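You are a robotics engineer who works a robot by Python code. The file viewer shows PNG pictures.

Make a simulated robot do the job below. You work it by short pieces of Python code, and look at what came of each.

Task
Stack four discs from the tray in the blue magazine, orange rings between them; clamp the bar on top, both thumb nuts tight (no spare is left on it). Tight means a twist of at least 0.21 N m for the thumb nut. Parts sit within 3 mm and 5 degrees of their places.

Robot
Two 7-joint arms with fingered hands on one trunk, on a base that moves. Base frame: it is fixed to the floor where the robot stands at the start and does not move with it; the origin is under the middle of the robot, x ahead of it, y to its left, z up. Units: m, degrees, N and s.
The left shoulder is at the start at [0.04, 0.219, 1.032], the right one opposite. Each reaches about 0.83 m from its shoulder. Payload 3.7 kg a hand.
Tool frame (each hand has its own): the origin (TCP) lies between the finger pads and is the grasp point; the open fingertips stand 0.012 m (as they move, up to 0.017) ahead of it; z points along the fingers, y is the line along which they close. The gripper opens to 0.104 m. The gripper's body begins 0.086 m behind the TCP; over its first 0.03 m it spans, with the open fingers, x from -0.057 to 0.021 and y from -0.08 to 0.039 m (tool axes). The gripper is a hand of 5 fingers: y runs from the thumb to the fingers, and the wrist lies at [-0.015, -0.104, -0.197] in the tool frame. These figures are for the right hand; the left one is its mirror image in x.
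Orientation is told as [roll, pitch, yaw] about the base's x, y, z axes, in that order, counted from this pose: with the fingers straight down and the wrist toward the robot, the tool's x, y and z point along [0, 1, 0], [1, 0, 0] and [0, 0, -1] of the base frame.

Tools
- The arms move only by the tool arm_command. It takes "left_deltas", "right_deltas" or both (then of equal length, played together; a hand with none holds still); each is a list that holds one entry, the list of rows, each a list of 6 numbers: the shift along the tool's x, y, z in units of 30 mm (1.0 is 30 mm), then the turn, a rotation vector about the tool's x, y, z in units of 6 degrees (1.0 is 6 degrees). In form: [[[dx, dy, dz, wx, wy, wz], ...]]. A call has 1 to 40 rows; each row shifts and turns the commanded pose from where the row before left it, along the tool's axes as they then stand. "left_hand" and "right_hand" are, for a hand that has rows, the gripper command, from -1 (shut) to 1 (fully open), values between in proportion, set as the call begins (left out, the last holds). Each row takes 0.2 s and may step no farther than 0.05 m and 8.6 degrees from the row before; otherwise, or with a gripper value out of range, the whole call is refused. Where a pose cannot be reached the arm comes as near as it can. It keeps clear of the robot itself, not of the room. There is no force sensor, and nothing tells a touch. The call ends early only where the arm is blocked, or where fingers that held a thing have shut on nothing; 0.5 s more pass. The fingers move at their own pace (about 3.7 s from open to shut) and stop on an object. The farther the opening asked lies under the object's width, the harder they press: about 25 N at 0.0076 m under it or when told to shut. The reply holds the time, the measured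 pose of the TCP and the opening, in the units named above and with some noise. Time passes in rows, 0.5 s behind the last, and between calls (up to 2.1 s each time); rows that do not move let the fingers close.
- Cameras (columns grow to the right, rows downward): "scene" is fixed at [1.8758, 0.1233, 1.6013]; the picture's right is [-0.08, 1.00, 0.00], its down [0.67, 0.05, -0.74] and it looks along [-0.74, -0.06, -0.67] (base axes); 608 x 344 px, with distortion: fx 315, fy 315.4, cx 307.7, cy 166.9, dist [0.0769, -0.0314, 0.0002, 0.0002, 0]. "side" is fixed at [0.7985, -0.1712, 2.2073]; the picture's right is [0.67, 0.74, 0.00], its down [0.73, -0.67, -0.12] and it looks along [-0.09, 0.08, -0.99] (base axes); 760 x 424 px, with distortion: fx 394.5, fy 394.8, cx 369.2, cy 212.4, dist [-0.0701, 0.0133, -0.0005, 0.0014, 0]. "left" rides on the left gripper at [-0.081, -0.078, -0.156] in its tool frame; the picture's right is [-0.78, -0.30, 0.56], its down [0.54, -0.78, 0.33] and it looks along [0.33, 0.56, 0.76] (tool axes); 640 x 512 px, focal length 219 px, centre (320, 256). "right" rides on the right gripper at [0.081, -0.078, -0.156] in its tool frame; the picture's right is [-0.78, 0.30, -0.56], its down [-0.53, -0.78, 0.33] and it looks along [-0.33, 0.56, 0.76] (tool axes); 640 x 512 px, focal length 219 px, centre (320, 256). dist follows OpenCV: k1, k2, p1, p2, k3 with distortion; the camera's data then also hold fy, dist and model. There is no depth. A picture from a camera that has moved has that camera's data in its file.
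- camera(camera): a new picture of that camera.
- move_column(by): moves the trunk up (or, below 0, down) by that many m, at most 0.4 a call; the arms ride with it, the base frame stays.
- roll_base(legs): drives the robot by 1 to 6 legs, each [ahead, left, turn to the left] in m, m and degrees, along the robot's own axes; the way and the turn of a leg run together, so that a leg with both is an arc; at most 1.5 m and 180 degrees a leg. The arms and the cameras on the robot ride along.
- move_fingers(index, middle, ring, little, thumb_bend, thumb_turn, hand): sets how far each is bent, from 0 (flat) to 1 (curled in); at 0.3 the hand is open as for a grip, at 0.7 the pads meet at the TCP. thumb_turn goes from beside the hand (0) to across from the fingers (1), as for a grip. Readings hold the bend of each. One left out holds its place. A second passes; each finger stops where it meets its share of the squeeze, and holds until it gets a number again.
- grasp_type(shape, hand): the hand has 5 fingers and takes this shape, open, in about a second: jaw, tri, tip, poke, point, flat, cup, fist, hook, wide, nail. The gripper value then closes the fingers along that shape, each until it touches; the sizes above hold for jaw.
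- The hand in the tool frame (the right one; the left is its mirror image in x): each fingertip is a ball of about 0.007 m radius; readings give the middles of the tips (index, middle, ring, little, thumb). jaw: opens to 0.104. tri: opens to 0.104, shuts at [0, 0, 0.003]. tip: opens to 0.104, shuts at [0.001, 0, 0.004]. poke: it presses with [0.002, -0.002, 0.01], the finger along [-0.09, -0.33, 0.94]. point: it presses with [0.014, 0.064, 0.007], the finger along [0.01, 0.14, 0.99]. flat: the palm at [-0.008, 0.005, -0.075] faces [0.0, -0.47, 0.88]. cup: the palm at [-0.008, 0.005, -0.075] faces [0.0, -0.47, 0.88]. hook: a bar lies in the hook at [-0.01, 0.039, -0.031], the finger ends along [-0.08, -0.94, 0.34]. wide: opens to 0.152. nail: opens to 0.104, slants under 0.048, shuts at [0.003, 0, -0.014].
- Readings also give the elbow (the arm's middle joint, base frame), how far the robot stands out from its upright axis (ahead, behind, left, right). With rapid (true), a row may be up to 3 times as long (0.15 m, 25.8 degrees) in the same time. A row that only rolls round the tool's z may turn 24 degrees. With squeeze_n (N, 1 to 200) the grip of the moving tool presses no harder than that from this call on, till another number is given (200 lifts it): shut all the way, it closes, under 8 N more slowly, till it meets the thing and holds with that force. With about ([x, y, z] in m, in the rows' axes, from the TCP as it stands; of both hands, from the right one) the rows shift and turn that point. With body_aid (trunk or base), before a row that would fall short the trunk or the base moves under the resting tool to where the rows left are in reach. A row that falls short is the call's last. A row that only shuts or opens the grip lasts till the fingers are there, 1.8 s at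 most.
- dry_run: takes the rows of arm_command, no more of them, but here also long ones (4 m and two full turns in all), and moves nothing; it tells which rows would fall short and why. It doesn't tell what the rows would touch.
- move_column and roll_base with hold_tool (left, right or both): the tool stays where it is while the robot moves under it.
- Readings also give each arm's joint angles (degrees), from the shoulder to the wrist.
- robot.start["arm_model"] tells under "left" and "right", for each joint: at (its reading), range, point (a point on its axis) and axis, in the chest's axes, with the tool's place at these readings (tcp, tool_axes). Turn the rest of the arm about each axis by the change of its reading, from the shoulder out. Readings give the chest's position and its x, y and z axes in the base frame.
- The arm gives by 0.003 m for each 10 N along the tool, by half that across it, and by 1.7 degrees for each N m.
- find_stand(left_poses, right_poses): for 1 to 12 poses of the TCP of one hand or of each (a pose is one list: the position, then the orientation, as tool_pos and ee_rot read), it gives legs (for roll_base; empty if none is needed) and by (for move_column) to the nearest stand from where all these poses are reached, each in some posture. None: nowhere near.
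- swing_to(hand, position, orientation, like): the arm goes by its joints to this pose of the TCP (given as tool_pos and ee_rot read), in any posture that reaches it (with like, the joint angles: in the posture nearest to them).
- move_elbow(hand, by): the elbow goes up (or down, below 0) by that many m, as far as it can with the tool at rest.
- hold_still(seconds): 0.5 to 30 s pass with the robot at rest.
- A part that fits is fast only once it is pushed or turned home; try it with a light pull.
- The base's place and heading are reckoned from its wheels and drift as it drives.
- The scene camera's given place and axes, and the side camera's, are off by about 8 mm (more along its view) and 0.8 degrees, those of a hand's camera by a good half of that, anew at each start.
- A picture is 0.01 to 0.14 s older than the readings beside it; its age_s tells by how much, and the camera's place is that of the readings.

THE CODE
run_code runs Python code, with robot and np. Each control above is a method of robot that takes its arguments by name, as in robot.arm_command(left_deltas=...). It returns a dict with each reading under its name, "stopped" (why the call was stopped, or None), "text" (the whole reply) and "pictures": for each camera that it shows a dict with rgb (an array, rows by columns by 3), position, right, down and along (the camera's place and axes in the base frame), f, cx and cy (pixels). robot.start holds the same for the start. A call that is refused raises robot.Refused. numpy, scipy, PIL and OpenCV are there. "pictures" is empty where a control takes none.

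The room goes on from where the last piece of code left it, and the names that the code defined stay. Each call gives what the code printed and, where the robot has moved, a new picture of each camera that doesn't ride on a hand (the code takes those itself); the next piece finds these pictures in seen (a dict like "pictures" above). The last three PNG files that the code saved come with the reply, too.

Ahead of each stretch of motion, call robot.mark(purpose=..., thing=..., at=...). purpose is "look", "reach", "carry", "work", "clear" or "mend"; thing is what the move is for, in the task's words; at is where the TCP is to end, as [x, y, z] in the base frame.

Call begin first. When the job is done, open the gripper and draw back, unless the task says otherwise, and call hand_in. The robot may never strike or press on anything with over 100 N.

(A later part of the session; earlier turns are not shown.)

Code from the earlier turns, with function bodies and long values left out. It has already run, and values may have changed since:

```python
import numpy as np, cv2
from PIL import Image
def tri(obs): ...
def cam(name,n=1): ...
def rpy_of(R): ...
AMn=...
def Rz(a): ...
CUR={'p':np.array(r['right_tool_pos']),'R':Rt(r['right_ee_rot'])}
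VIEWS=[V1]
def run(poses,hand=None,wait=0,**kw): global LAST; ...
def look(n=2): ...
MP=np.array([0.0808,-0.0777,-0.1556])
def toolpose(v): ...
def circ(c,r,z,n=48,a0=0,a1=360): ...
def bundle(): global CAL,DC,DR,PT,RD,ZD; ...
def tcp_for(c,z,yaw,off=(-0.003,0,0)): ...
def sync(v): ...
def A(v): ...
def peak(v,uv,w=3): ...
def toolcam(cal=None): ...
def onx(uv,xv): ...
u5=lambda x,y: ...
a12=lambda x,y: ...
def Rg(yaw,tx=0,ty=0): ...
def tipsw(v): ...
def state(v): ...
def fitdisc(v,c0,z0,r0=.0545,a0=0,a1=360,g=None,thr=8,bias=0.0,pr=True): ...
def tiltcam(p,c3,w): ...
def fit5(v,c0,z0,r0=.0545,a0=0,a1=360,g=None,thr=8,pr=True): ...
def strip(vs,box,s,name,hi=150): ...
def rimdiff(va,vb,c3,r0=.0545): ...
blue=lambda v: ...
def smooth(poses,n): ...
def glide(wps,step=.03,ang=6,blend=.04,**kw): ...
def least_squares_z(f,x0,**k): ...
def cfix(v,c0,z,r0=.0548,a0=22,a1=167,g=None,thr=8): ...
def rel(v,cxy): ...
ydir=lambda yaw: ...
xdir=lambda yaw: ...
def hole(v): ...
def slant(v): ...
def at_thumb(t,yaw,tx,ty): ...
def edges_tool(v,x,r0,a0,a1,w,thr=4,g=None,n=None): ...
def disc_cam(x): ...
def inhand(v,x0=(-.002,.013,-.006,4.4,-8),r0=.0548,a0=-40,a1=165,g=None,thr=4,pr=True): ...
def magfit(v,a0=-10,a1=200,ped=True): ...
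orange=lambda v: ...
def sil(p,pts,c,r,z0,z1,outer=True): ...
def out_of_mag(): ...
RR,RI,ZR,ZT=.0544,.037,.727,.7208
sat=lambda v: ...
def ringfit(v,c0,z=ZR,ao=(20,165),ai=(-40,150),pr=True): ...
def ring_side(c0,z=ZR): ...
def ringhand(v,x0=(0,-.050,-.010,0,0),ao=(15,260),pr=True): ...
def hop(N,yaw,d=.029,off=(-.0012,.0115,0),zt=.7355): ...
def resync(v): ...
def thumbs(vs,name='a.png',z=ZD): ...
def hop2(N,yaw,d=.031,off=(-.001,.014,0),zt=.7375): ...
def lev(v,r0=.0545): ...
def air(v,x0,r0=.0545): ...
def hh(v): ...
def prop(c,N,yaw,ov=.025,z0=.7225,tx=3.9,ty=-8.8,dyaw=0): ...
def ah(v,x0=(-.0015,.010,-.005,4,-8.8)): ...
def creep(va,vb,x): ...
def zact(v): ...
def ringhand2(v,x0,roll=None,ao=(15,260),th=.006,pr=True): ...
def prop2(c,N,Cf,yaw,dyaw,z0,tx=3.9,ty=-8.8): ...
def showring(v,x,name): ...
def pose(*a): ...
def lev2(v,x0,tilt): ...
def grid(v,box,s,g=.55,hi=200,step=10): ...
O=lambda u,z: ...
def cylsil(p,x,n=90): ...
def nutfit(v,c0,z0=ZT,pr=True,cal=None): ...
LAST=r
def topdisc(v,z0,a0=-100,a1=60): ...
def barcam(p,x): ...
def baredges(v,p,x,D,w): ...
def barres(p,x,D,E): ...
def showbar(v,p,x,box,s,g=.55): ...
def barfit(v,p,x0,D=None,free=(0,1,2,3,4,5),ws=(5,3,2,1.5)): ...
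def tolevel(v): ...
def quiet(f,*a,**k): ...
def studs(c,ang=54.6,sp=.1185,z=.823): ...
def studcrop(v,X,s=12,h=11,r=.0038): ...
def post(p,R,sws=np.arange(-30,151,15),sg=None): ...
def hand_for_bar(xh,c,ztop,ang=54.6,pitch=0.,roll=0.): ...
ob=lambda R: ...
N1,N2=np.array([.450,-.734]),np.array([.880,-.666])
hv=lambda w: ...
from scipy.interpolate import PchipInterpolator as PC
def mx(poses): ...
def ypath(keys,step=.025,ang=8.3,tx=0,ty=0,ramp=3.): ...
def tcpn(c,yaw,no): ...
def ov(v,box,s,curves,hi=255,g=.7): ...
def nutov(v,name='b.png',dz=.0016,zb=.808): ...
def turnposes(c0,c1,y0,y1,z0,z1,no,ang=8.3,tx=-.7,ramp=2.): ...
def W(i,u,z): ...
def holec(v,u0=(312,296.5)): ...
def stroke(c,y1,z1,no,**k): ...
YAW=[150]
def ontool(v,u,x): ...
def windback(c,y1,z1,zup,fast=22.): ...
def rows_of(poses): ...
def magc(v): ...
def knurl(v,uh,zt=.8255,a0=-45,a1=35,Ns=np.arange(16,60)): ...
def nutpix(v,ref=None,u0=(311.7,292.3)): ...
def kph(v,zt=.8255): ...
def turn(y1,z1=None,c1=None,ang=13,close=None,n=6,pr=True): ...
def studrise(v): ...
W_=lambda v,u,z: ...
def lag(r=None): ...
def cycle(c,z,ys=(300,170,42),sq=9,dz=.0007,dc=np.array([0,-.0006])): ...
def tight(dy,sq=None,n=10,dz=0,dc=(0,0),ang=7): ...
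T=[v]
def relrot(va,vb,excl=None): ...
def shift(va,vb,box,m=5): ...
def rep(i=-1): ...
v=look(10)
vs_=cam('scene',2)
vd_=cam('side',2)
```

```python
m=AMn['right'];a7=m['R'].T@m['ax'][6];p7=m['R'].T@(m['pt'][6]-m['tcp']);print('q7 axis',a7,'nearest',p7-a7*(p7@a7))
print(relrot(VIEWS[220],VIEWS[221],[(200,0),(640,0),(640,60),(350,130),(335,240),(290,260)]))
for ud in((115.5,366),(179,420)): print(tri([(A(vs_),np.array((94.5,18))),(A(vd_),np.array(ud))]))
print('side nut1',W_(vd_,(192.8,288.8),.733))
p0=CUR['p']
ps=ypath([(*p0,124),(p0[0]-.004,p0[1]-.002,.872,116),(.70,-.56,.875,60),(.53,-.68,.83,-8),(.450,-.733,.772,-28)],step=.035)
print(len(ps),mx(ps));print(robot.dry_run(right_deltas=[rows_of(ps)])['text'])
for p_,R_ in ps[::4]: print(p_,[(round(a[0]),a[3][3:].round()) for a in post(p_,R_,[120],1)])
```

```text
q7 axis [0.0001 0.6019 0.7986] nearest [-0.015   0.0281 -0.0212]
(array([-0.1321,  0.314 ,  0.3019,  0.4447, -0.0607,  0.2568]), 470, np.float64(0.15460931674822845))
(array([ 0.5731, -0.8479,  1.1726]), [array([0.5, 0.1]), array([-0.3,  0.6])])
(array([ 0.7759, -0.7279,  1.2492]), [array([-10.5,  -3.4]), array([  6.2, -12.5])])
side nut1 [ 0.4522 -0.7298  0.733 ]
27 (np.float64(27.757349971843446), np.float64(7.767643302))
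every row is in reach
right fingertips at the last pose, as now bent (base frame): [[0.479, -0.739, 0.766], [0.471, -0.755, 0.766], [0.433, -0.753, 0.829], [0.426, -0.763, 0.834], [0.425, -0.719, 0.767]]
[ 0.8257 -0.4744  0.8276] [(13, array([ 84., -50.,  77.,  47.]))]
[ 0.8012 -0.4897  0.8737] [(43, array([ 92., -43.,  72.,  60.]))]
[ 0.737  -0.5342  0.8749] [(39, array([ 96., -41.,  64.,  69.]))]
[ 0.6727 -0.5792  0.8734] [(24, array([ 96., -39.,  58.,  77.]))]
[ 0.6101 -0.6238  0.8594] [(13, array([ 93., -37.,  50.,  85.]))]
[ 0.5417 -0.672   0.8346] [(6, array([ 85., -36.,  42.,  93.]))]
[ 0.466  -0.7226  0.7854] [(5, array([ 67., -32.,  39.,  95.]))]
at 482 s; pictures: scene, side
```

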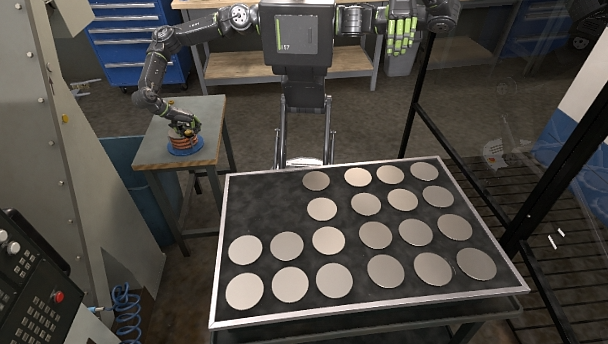

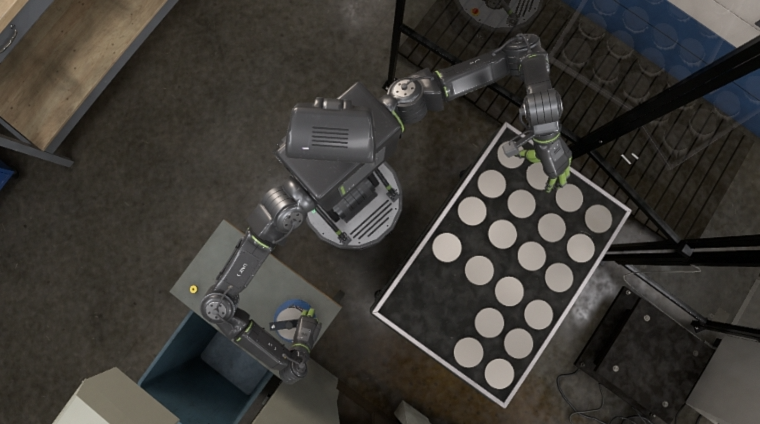

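```python
robot.mark(purpose="reach",thing="second thumb nut",at=[0.450,-0.733,0.732])
ps=ypath([(*p0,124),(p0[0]-.002,p0[1]-.001,.868,119),(.70,-.56,.875,60),(.53,-.68,.83,-6),(.450,-.733,.765,-25)],step=.038)
t=robot.dry_run(right_deltas=[rows_of(ps)])['text'];assert t.startswith('every'),t
run(ps)
v=look(4);state(v);print(len(VIEWS)-1)
for z0 in(ZT,ZT+.002,ZT+.004): x=nutfit(v,N1,z0);print(rel(v,x[:2])*1e3)
print(holec(v,(296,302)),holec(VIEWS[168],(296,302)),toolpose(VIEWS[168])[0])
Image.fromarray(grid(v,(260,230,360,340),9)).save('b.png')
```

```text
t 488.4 stop None pos [0.4508, -0.7334, 0.7626] rot [0.1, -0.3, -24.8] err mm [ 0.8 -0.4 -2.4] w 0.043 q [94.2, 132.7, -146.7, 57.9, -1.2, 40.6, 74.8]
["right joints allow a turn about the tool's z of: [210.0, -40.0]"]
pose [ 0.4507 -0.7333  0.7637] err(tool) mm [0.  0.7 1.3] rot err [-0.32 -0.07 -0.21]
 tips [[0.0088, 0.0281, 0.0039], [-0.0088, 0.0281, 0.0041], [-0.0246, -0.0076, -0.055], [-0.0374, -0.0078, -0.0622], [-0.0002, -0.0293, 0.0033]] [0.54, 0.54, 0.95, 0.96, 0.53, 1.0] z [0.76   0.7598 0.8187 0.8259 0.7603]
222
nut [ 0.4514 -0.7324  0.0137  0.7293] 80 0.16
[1.1156 0.296 ]
nut [ 0.451  -0.7313  0.0135  0.7313] 80 0.16
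[ 1.91   -0.4965]
nut [ 0.4506 -0.7303  0.0134  0.7332] 80 0.16
[ 2.7045 -1.2892]
[295.9723 301.7256] [295.9333 302.1383] [ 0.8797 -0.667   0.7648]
at 488 s; pictures: scene, side, b.png
```

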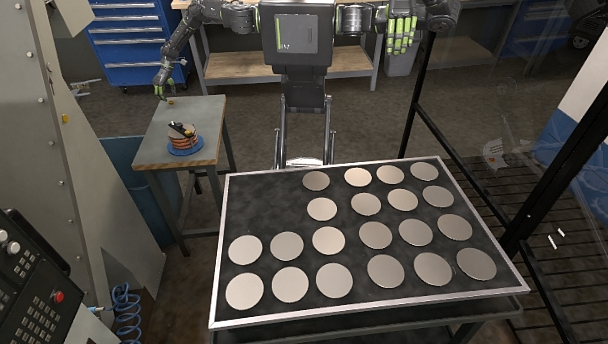

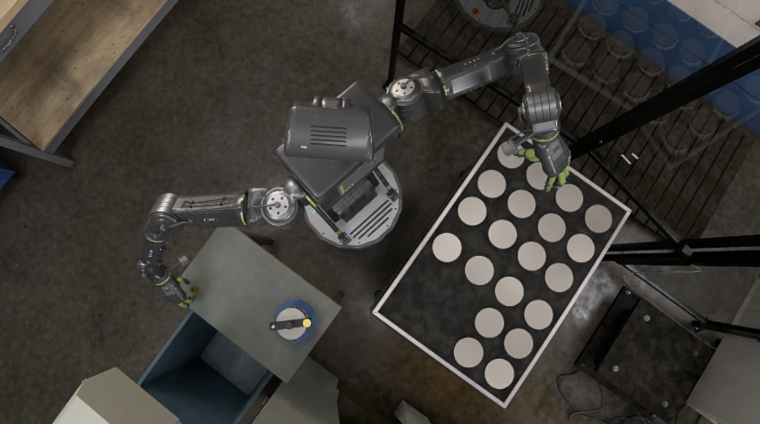

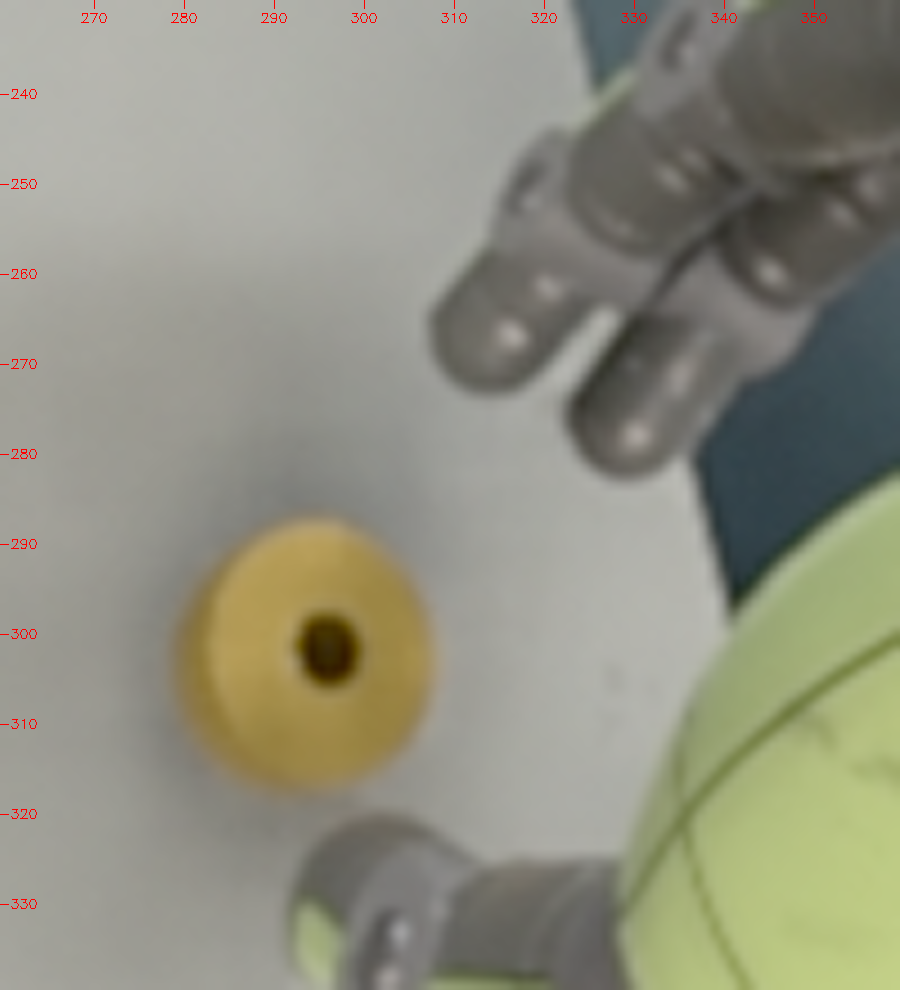

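```python
c=CUR['p'][:2]+.0023*xdir(-25)[:2]
glide([(np.r_[c,.733],Rg(-25,-.3))],step=.012,hand=hv(.036))
v=look(4);state(v);print(len(VIEWS)-1)
for z0 in(ZT,ZT+.002,ZT+.004): x=nutfit(v,N1,z0);print(rel(v,x[:2])*1e3)
print(holec(v,(315,296)))
Image.fromarray(grid(v,(265,240,365,345),9)).save('b.png')
```

```text
t 489.9 stop None pos [0.4515, -0.7294, 0.7328] rot [0.1, -0.2, -24.8] err mm [ 0.5  1.5 -0.2] w 0.0343 q [103.9, 134.7, -147.8, 52.6, -11.1, 41.4, 77.7]
["right joints allow a turn about the tool's z of: [200.0, -30.0]"]
pose [ 0.4524 -0.7309  0.7329] err(tool) mm [0.6 1.3 0.1] rot err [ 0.03 -0.08 -0.14]
 tips [[0.0074, 0.0245, 0.004], [-0.0087, 0.0247, 0.004], [-0.0246, -0.0076, -0.055], [-0.0373, -0.0084, -0.0621], [0.0002, -0.0257, 0.003]] [0.57, 0.56, 0.95, 0.96, 0.57, 1.0] z [0.729  0.729  0.7879 0.795  0.7298]
223
nut [ 0.4524 -0.7328  0.0137  0.7303] 76 0.16
[-1.7248  0.7837]
nut [ 0.4519 -0.7315  0.0136  0.7322] 76 0.16
[-0.7481 -0.1601]
nut [ 0.4515 -0.7302  0.0134  0.734 ] 76 0.16
[ 0.2269 -1.1028]
[316.5492 296.4364]
at 490 s; pictures: scene, side, b.png
```

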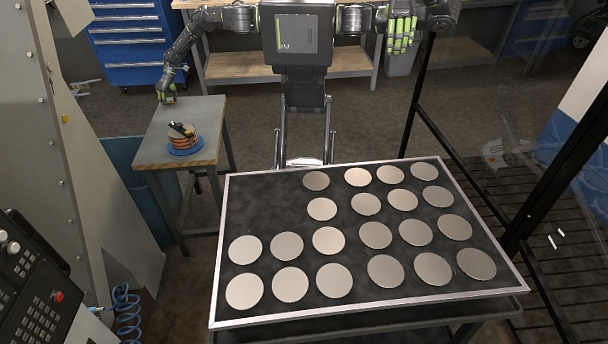

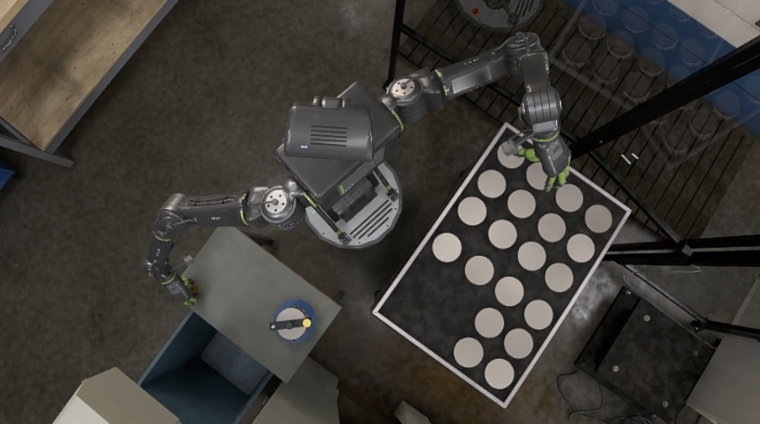

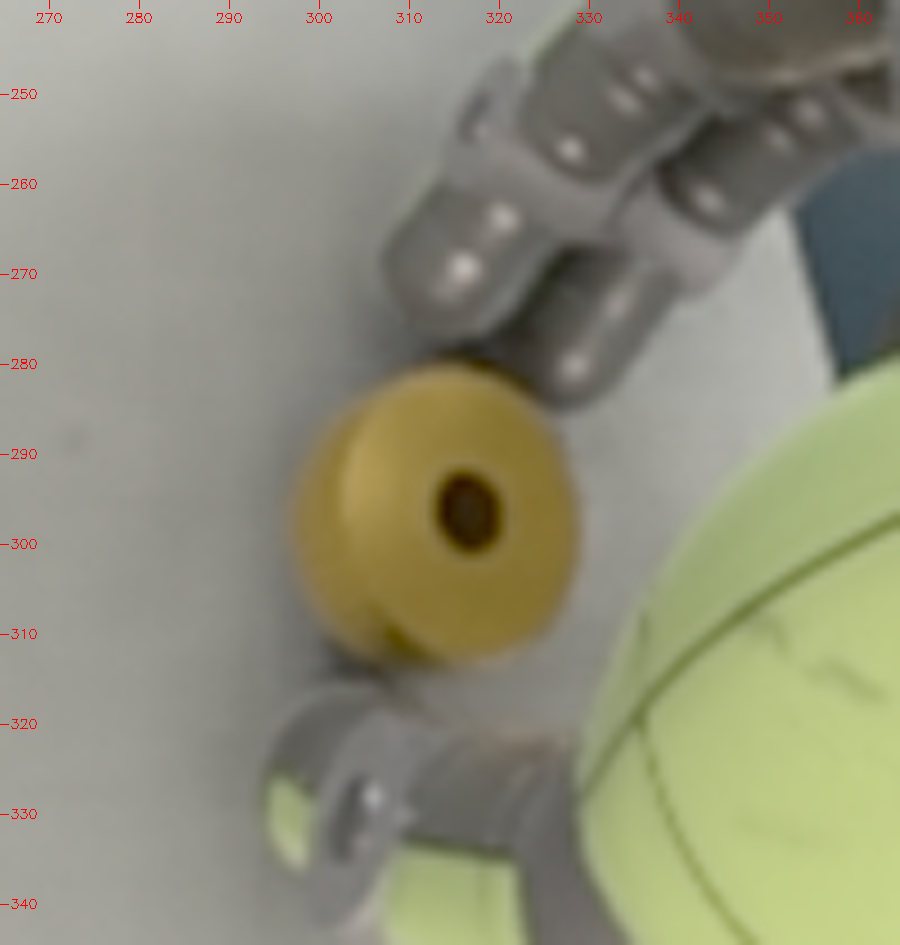

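```python
va_=v
run([(CUR['p']+[0,0,-.0005],CUR['R'])],hand=-1,wait=4,squeeze_n=10)
vg=look(4);state(vg);print(holec(vg,(315,296)))
w=LAST['right_gripper_width'];assert .012<w<.026 and abs(lag())<4
robot.mark(purpose="carry",thing="second thumb nut",at=[0.7565,-0.572,0.825])
p0=CUR['p'].copy();R_=CUR['R'].copy()
run([(p0+[0,0,d],R_) for d in(.001,.003,.007,.012)])
v=look(4);state(v);print(len(VIEWS)-1,holec(v,(315,296)))
x=nutfit(v,N1,zact(v)-.008);print(rel(v,x[:2]))
Image.fromarray(np.hstack([grid(a,(285,260,345,335),8) for a in(va_,vg,v)])).save('b.png')
```

```text
t 491.9 stop None pos [0.451, -0.7293, 0.7327] rot [0.0, -0.1, -24.8] err mm [0.  1.6 0.2] w 0.0187 q [104.0, 134.7, -147.7, 52.5, -11.6, 41.4, 77.9]
["right joints allow a turn about the tool's z of: [200.0, -30.0]"]
pose [ 0.4512 -0.7312  0.733 ] err(tool) mm [-0.1  0.3 -0.5] rot err [ 0.21 -0.09 -0.23]
 tips [[0.0096, 0.0162, 0.0046], [-0.0088, 0.0163, 0.0032], [-0.0249, -0.0062, -0.0626], [-0.0357, -0.0078, -0.0686], [-0.0001, -0.0191, 0.0026]] [0.63, 0.63, 1.0, 1.0, 0.62, 1.0] z [0.7284 0.7298 0.7956 0.8016 0.7303]
[316.6338 295.7198]
t 493.2 stop None pos [0.4511, -0.7319, 0.7446] rot [0.1, -0.3, -24.8] err mm [ 0.1 -1.   0.1] w 0.0187 q [101.1, 135.0, -145.8, 54.8, -11.0, 41.1, 78.4]
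["right joints allow a turn about the tool's z of: [200.0, -30.0]"]
pose [ 0.4505 -0.7316  0.7433] err(tool) mm [-0.8 -0.2  1.2] rot err [ 0.08 -0.11 -0.15]
 tips [[0.0096, 0.0162, 0.0046], [-0.0088, 0.0163, 0.0032], [-0.0251, -0.0051, -0.066], [-0.0374, -0.0057, -0.0701], [-0.0001, -0.0191, 0.0026]] [0.63, 0.63, 1.0, 1.0, 0.62, 1.0] z [0.7387 0.7401 0.8093 0.8134 0.7406]
225 [316.5615 295.5404]
nut [ 0.4502 -0.7304  0.013   0.7455] 72 0.23
[ 0.001  -0.0008]
at 493 s; pictures: scene, side, b.png
```

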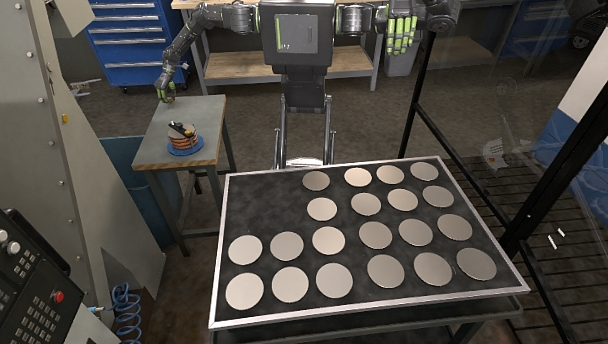

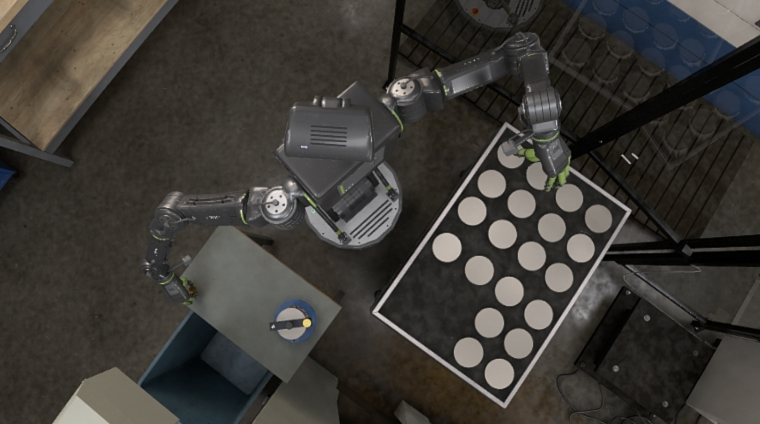

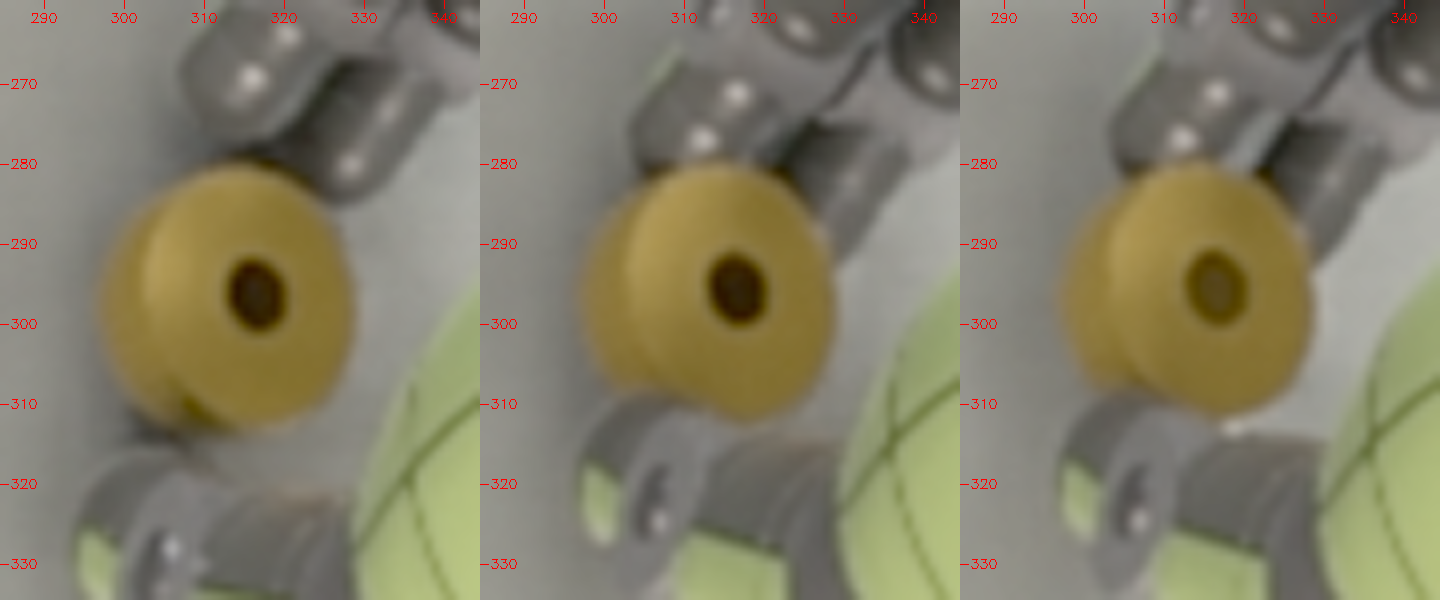

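```python
vl=v;NO=np.array([.0005,-.0007])
cA=np.array([.7572,-.5712]);e=tcpn(cA,290,NO);p0=CUR['p']
ps=ypath([(*p0,-25),(p0[0]+.02,p0[1]+.02,.80,-15),(.60,-.635,.868,70),(.72,-.585,.876,190),(*e,.860,290)],step=.032,ang=14)
print(len(ps),mx(ps));t=robot.dry_run(right_deltas=[rows_of(ps)])['text'];print(t);assert t.startswith('every')
for p_,R_ in ps[::3]: print(p_,round(rpy_of(R_)[2]),'wrist',p_+R_@[-.015,-.104,-.197],'cam',p_+R_@MP)
```

```text
30 (np.float64(26.55816267934862), np.float64(13.58480211))
every row is in reach
right fingertips at the last pose, as now bent (base frame): [[0.77, -0.583, 0.855], [0.754, -0.59, 0.855], [0.731, -0.575, 0.924], [0.72, -0.579, 0.929], [0.75, -0.554, 0.856]]
[ 0.4528 -0.7289  0.7511] -24 wrist [ 0.3517 -0.6999  0.9481] cam [ 0.415  -0.6233  0.9067]
[ 0.4795 -0.7042  0.8096] -10 wrist [ 0.3745 -0.7004  1.0066] cam [ 0.4175 -0.6108  0.9652]
[ 0.5275 -0.6733  0.8441] 19 wrist [ 0.4338 -0.7209  1.0411] cam [ 0.4279 -0.6217  0.9997]
[ 0.5755 -0.6472  0.8631] 51 wrist [ 0.5223 -0.7377  1.0601] cam [ 0.4639 -0.6574  1.0187]
[ 0.6201 -0.6256  0.8701] 86 wrist [ 0.6285 -0.7304  1.0671] cam [ 0.5346 -0.698   1.0257]
[ 0.6624 -0.6075  0.8735] 122 wrist [ 0.7308 -0.6872  1.0705] cam [ 0.6358 -0.7164  1.0291]
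[ 0.699  -0.5929  0.8755] 160 wrist [ 0.8019 -0.6145  1.0725] cam [ 0.7443 -0.6955  1.0311]
[ 0.725  -0.5832  0.8758] -161 wrist [ 0.8181 -0.5345  1.0728] cam [ 0.8251 -0.6336  1.0314]
[ 0.7436 -0.5763  0.8711] -120 wrist [ 0.7831 -0.479   1.0681] cam [ 0.8525 -0.55    1.0267]
[ 0.7552 -0.5724  0.8627] -81 wrist [ 0.724  -0.4721  1.0597] cam [ 0.8228 -0.4829  1.0183]
at 493 s; pictures: scene, side
```

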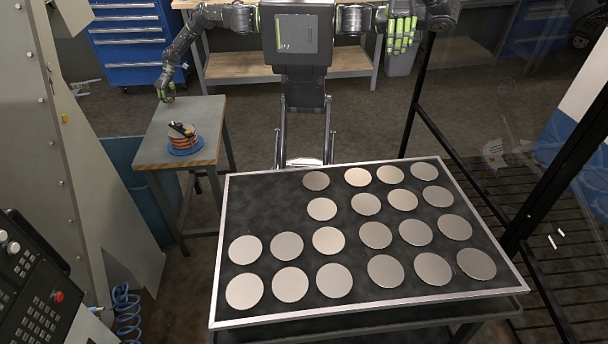

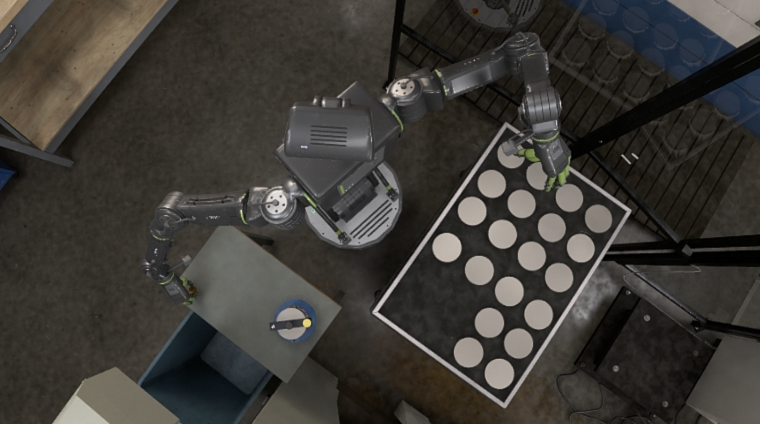

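```python
run(ps);YAW[0]=290
v=look(4);state(v);print(len(VIEWS)-1,holec(v,(316,296)));magfit(v,ped=False)
def nutov(v,name='b.png',dz=-.0016,zb=.808,zs=.8252):
    p,R=toolpose(v);zt=p[2]-dz;c=W_(v,holec(v,(316,296)),zt)[:2];print('nut',c,rel(v,c)*1e3)
    Image.fromarray(ov(v,(277,272,337,322),20,[(circ(c,.014,zt,60),(255,0,0)),(circ(c,.014,zt-.01,60),(0,0,255)),(circ(c,.004,zt,30),(255,0,0)),(circ(c,.0032,zs,30),(0,255,0)),(circ(c,.004,zb,30),(0,255,255))])).save(name)
nutov(v)
Image.fromarray(grid(v,(160,160,400,400),4,hi=220,step=20)).save('c.png')
```

```text
Traceback (most recent call last):
  File "code228", line 1, in <module>
    run(ps);YAW[0]=290
    ~~~^^^^
  File "code13", line 38, in run
    r=robot.arm_command(**a);LAST=r
Refused: row 5 steps farther than a row can; nothing moved
at 493 s; pictures: scene, side
```

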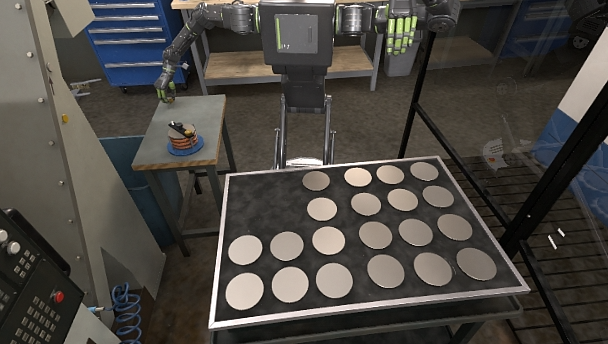

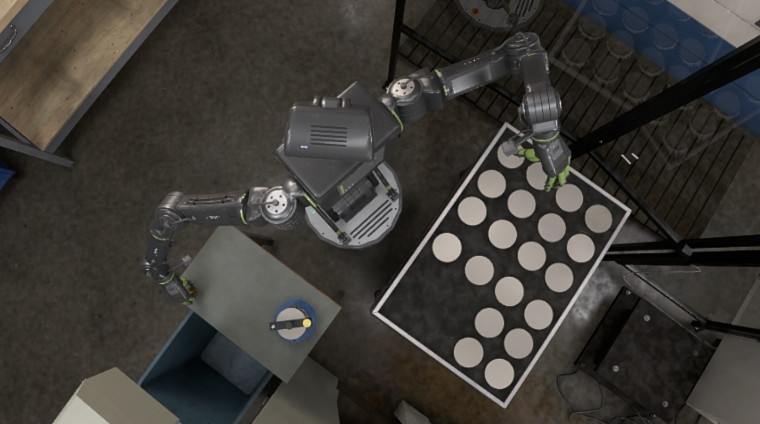

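```python
K=np.array([(-25,*p0),(-4,p0[0]+.03,p0[1]+.03,.805),(70,.60,-.635,.868),(190,.72,-.585,.876),(290,*e,.860)]);f=PC(K[:,0],K[:,1:])
n=40;w=np.minimum(1,np.minimum(np.arange(n)+.7,n-np.arange(n)-.3)/3.);ys=-25+315*np.cumsum(w)/w.sum()
ps=[(f(min(y,290)),Rg(y)) for y in ys]
print(len(ps),mx(ps));t=robot.dry_run(right_deltas=[rows_of(ps)])['text'];assert t.startswith('every'),t
run(ps);YAW[0]=290
v=look(4);state(v);print(len(VIEWS)-1,holec(v,(316,296)));magfit(v,ped=False)
def nutov(v,name='b.png',dz=-.0016,zb=.808,zs=.8252):
    p,R=toolpose(v);zt=p[2]-dz;c=W_(v,holec(v,(316,296)),zt)[:2];print('nut',c,rel(v,c)*1e3)
    Image.fromarray(ov(v,(277,272,337,322),20,[(circ(c,.014,zt,60),(255,0,0)),(circ(c,.014,zt-.01,60),(0,0,255)),(circ(c,.004,zt,30),(255,0,0)),(circ(c,.0032,zs,30),(0,255,0)),(circ(c,.004,zb,30),(0,255,255))])).save(name)
nutov(v)
Image.fromarray(grid(v,(160,160,400,400),4,hi=220,step=20)).save('c.png')
```

```text
40 (np.float64(28.066902935143343), np.float64(8.422459896))
t 502.0 stop None pos [0.757, -0.5716, 0.859] rot [0.1, 0.1, -70.2] err mm [ 0.   0.4 -1. ] w 0.018 q [57.9, 109.5, -97.9, 128.2, -149.3, 63.7, -63.7]
["right joints allow a turn about the tool's z of: [360.0, -170.0]"]
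pose [ 0.758  -0.5694  0.8599] err(tool) mm [ 1.8 -2.1  0.1] rot err [0.17 0.06 0.28]
 tips [[0.0096, 0.0162, 0.0046], [-0.0088, 0.0163, 0.0032], [-0.0253, -0.0038, -0.0659], [-0.0374, -0.0057, -0.0701], [0.0, -0.02, 0.0037]] [0.63, 0.64, 1.0, 1.0, 0.63, 1.0] z [0.8553 0.8566 0.9258 0.93   0.8562]
226 [316.463  296.6362]
mag [ 0.7903 -0.5226] 0.0787 55 0.15 rel [ 46.3 -33.2]
nut [ 0.7576 -0.568 ] [ 0.1098 -1.5176]
at 502 s; pictures: scene, side, b.png, c.png
```

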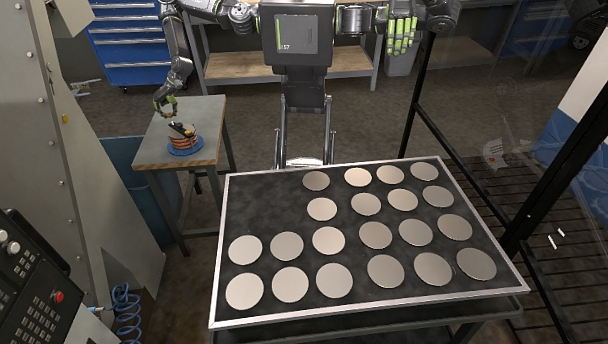

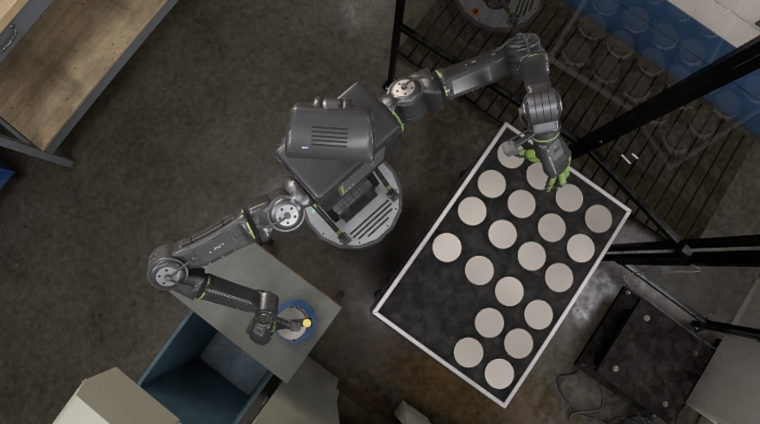

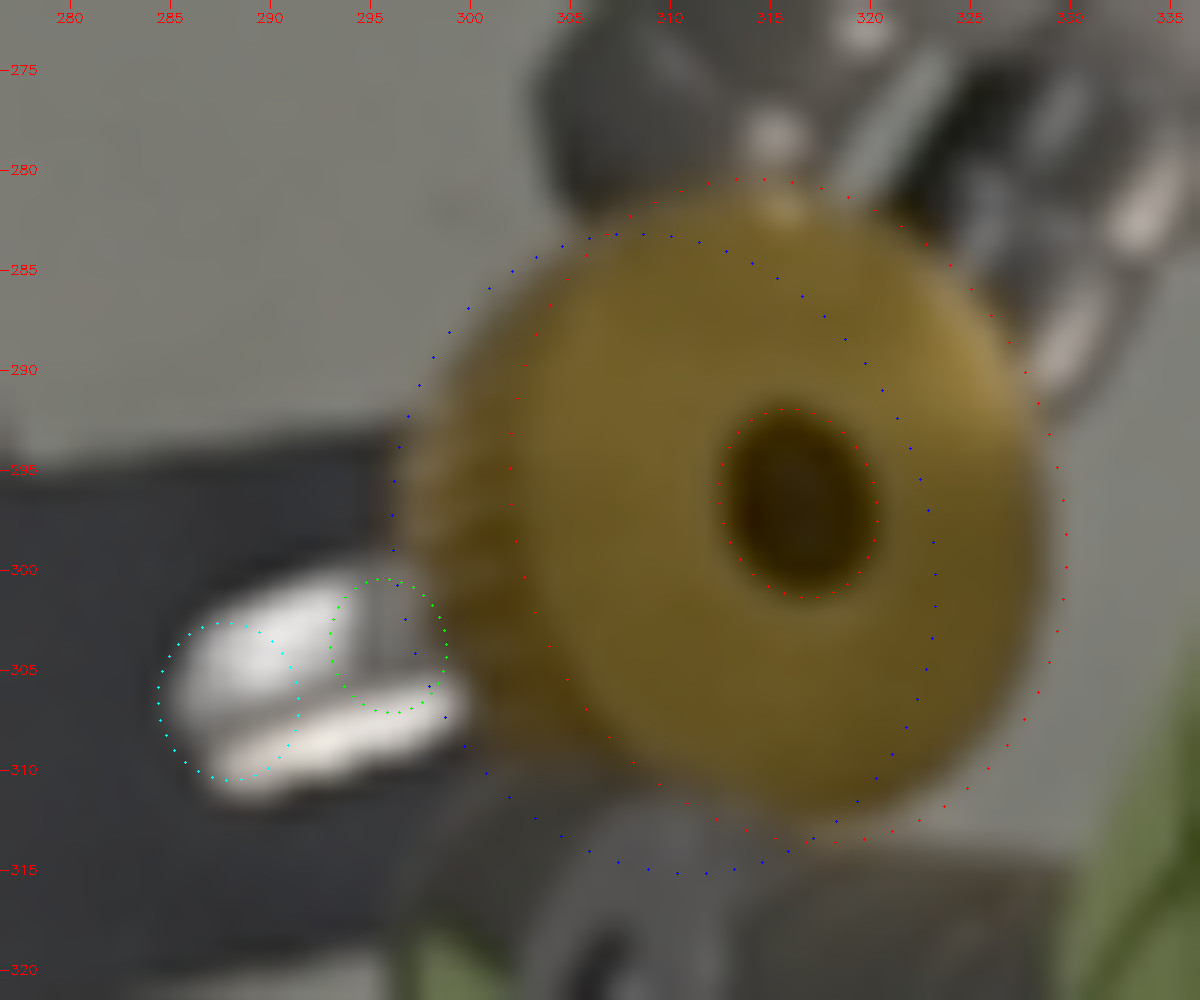

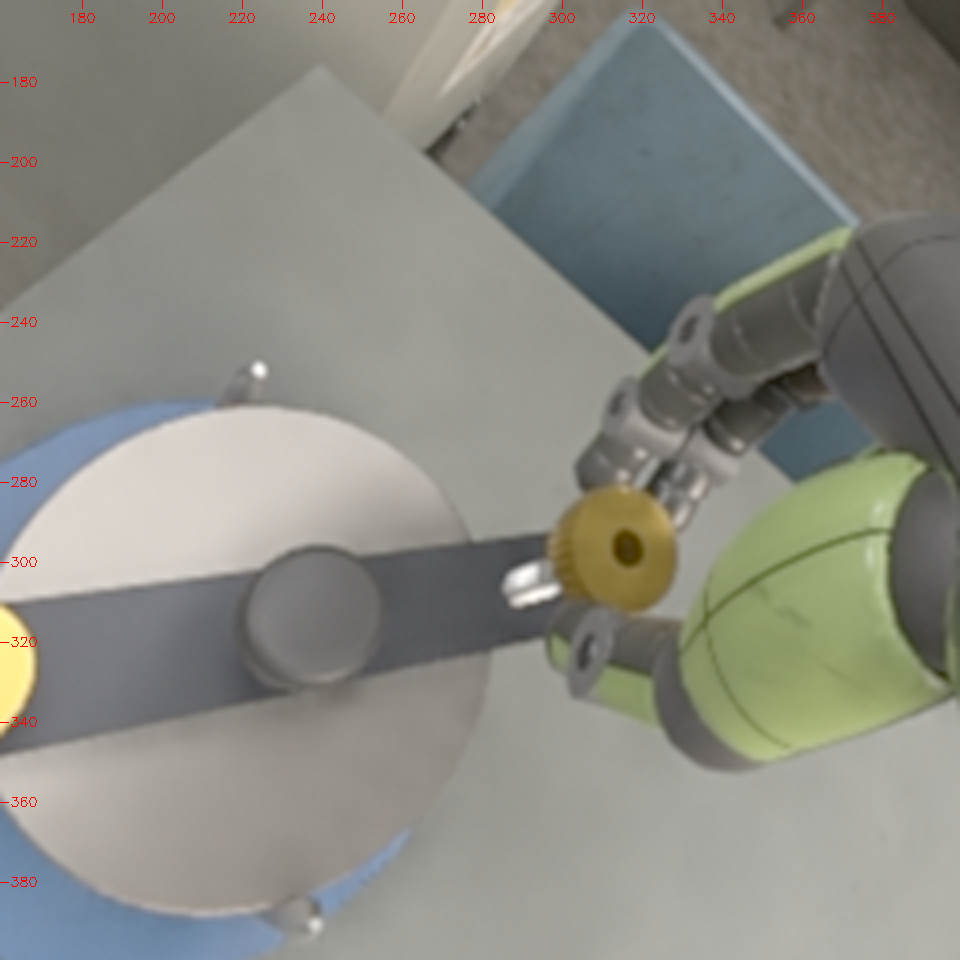

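```python
vh=v
q=CUR['p']+[-.0008,-.0016,0]
glide([(np.r_[q[:2],.845],Rg(290)),(np.r_[q[:2],.8345],Rg(290),.005)],step=.012,blend=.004)
v=look(4);state(v);print(len(VIEWS)-1,holec(v,(316,296)));magfit(v,ped=False)
nutov(v)
strip([vh,v],(255,255,345,345),8,'c.png',220)
```

```text
t 503.8 stop None pos [0.7555, -0.5729, 0.8328] rot [0.1, 0.2, -69.8] err mm [-0.7  0.7 -1.7] w 0.018 q [56.3, 106.4, -101.5, 125.2, -153.6, 61.2, -59.5]
["right joints allow a turn about the tool's z of: [360.0, -170.0]"]
pose [ 0.7571 -0.5734  0.8334] err(tool) mm [0.9 0.1 1.1] rot err [ 0.25 -0.04 -0.21]
 tips [[0.0096, 0.0162, 0.0046], [-0.0088, 0.0163, 0.0032], [-0.0253, -0.0038, -0.0659], [-0.0374, -0.0057, -0.0701], [0.0, -0.02, 0.0037]] [0.63, 0.64, 1.0, 1.0, 0.63, 1.0] z [0.8287 0.8302 0.8994 0.9036 0.8298]
227 [316.4854 296.6471]
mag [ 0.7909 -0.524 ] 0.0786 52 0.16 rel [ 48.8 -34.7]
nut [ 0.7566 -0.572 ] [ 0.0881 -1.5124]
at 504 s; pictures: scene, side, b.png, c.png
```

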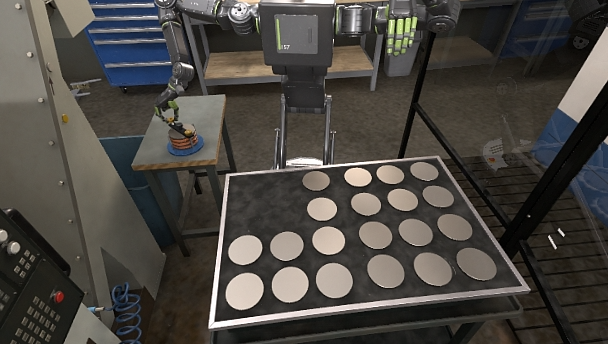

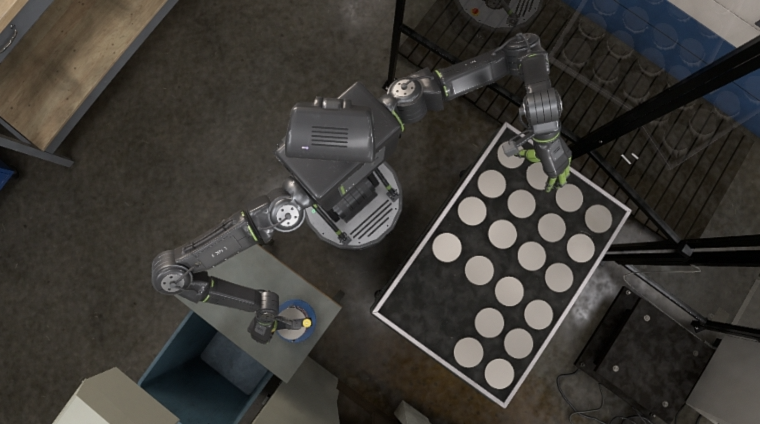

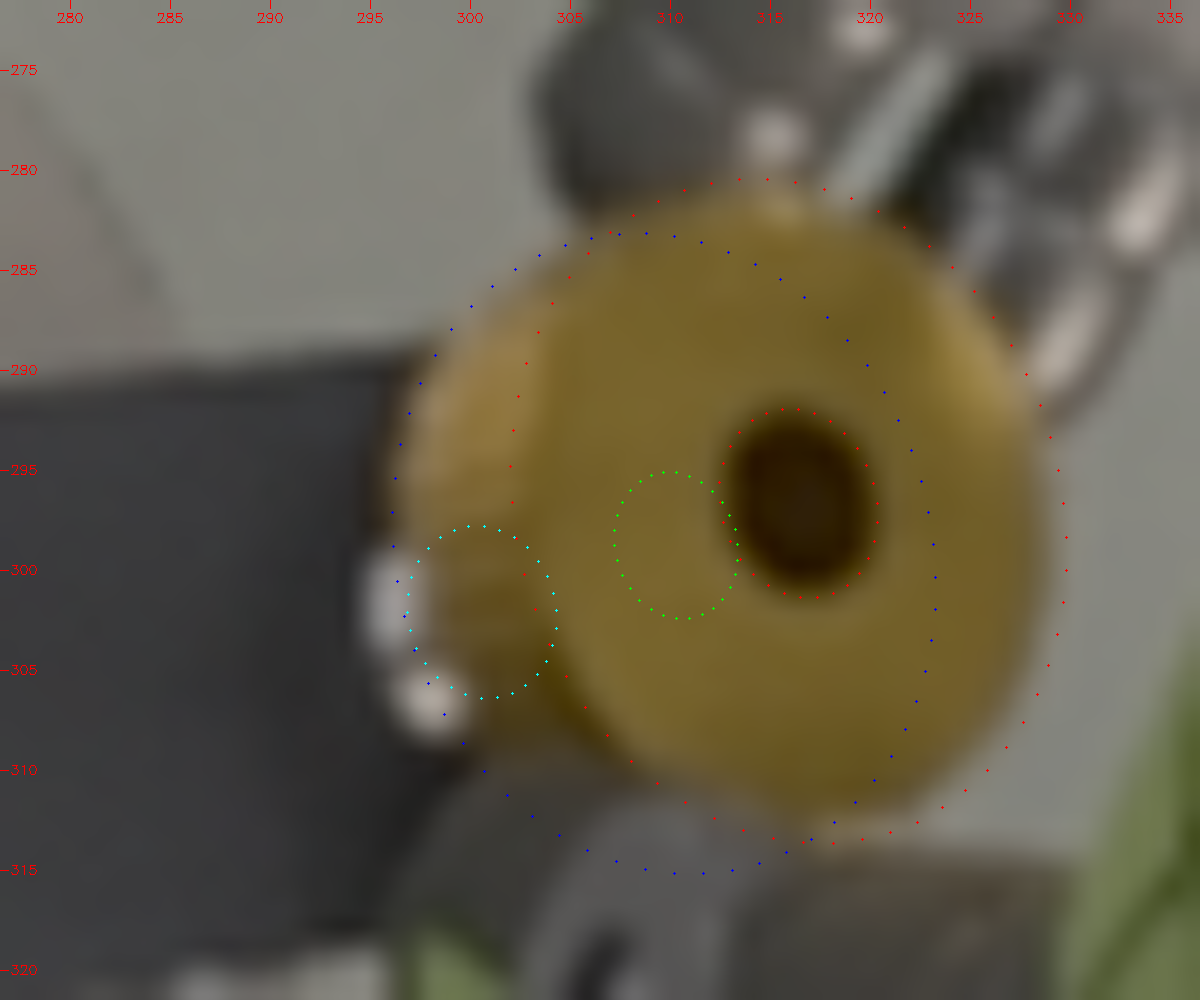

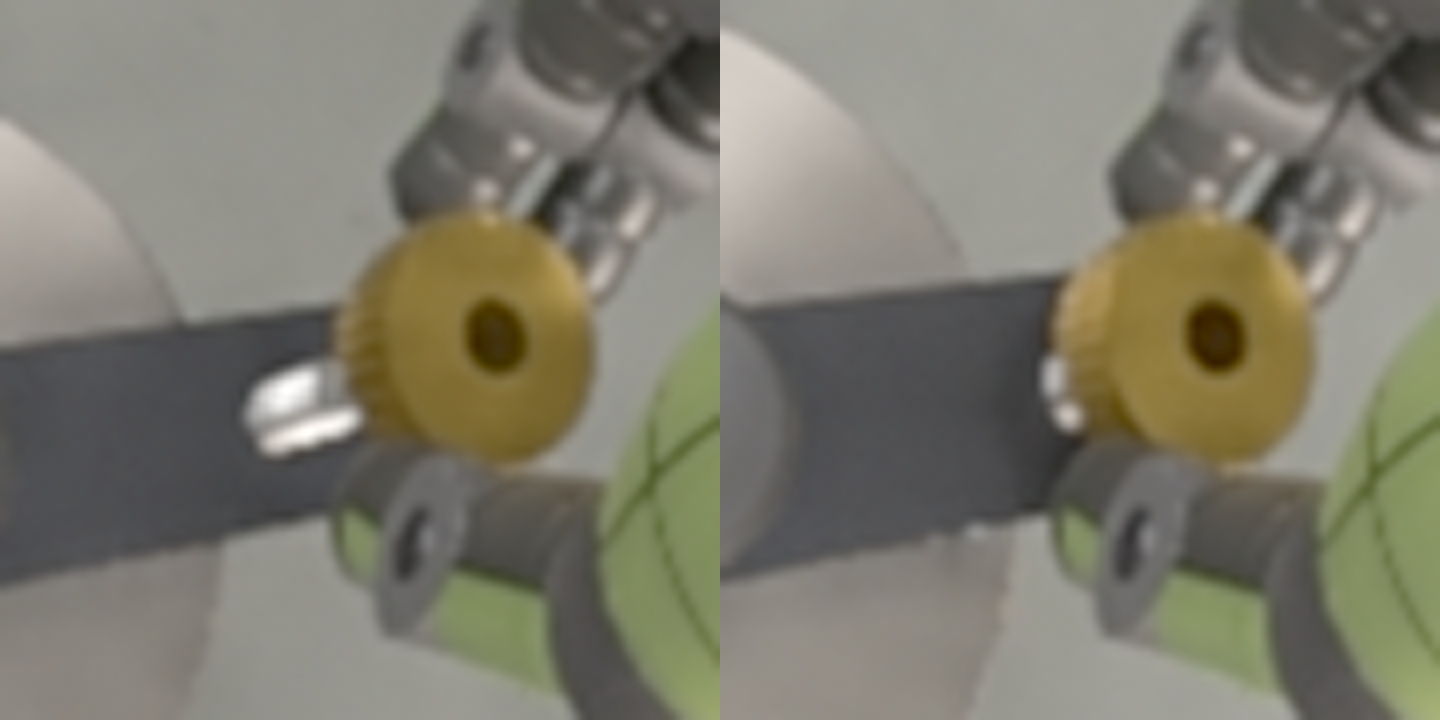

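```python
vp=v
q=CUR['p']+[.0001,.0005,0];q[2]=.8225
glide([(q,Rg(290))],step=.005)
v=look(4);state(v);print(len(VIEWS)-1,holec(v,(316,296)));magfit(v,ped=False)
strip([vp,v],(255,255,345,345),8,'c.png',200)
```

```text
t 505.2 stop None pos [0.7567, -0.572, 0.8247] rot [0.2, 0.1, -69.8] err mm [0.4 1.1 2.2] w 0.0179 q [55.8, 105.1, -102.5, 124.2, -155.2, 60.7, -57.6]
["right joints allow a turn about the tool's z of: [360.0, -170.0]"]
pose [ 0.758  -0.5743  0.8245] err(tool) mm [ 1.2  1.7 -2. ] rot err [-0.03  0.07 -0.24]
 tips [[0.0096, 0.0162, 0.0046], [-0.0096, 0.014, 0.003], [-0.0253, -0.0038, -0.0659], [-0.0374, -0.0057, -0.0701], [0.0, -0.02, 0.0037]] [0.63, 0.64, 1.0, 1.0, 0.63, 1.0] z [0.82   0.8215 0.8904 0.8946 0.8208]
228 [316.3049 296.3122]
mag [ 0.7918 -0.5256] 0.0786 50 0.17 rel [ 48.6 -34. ]
at 505 s; pictures: scene, side, c.png
```

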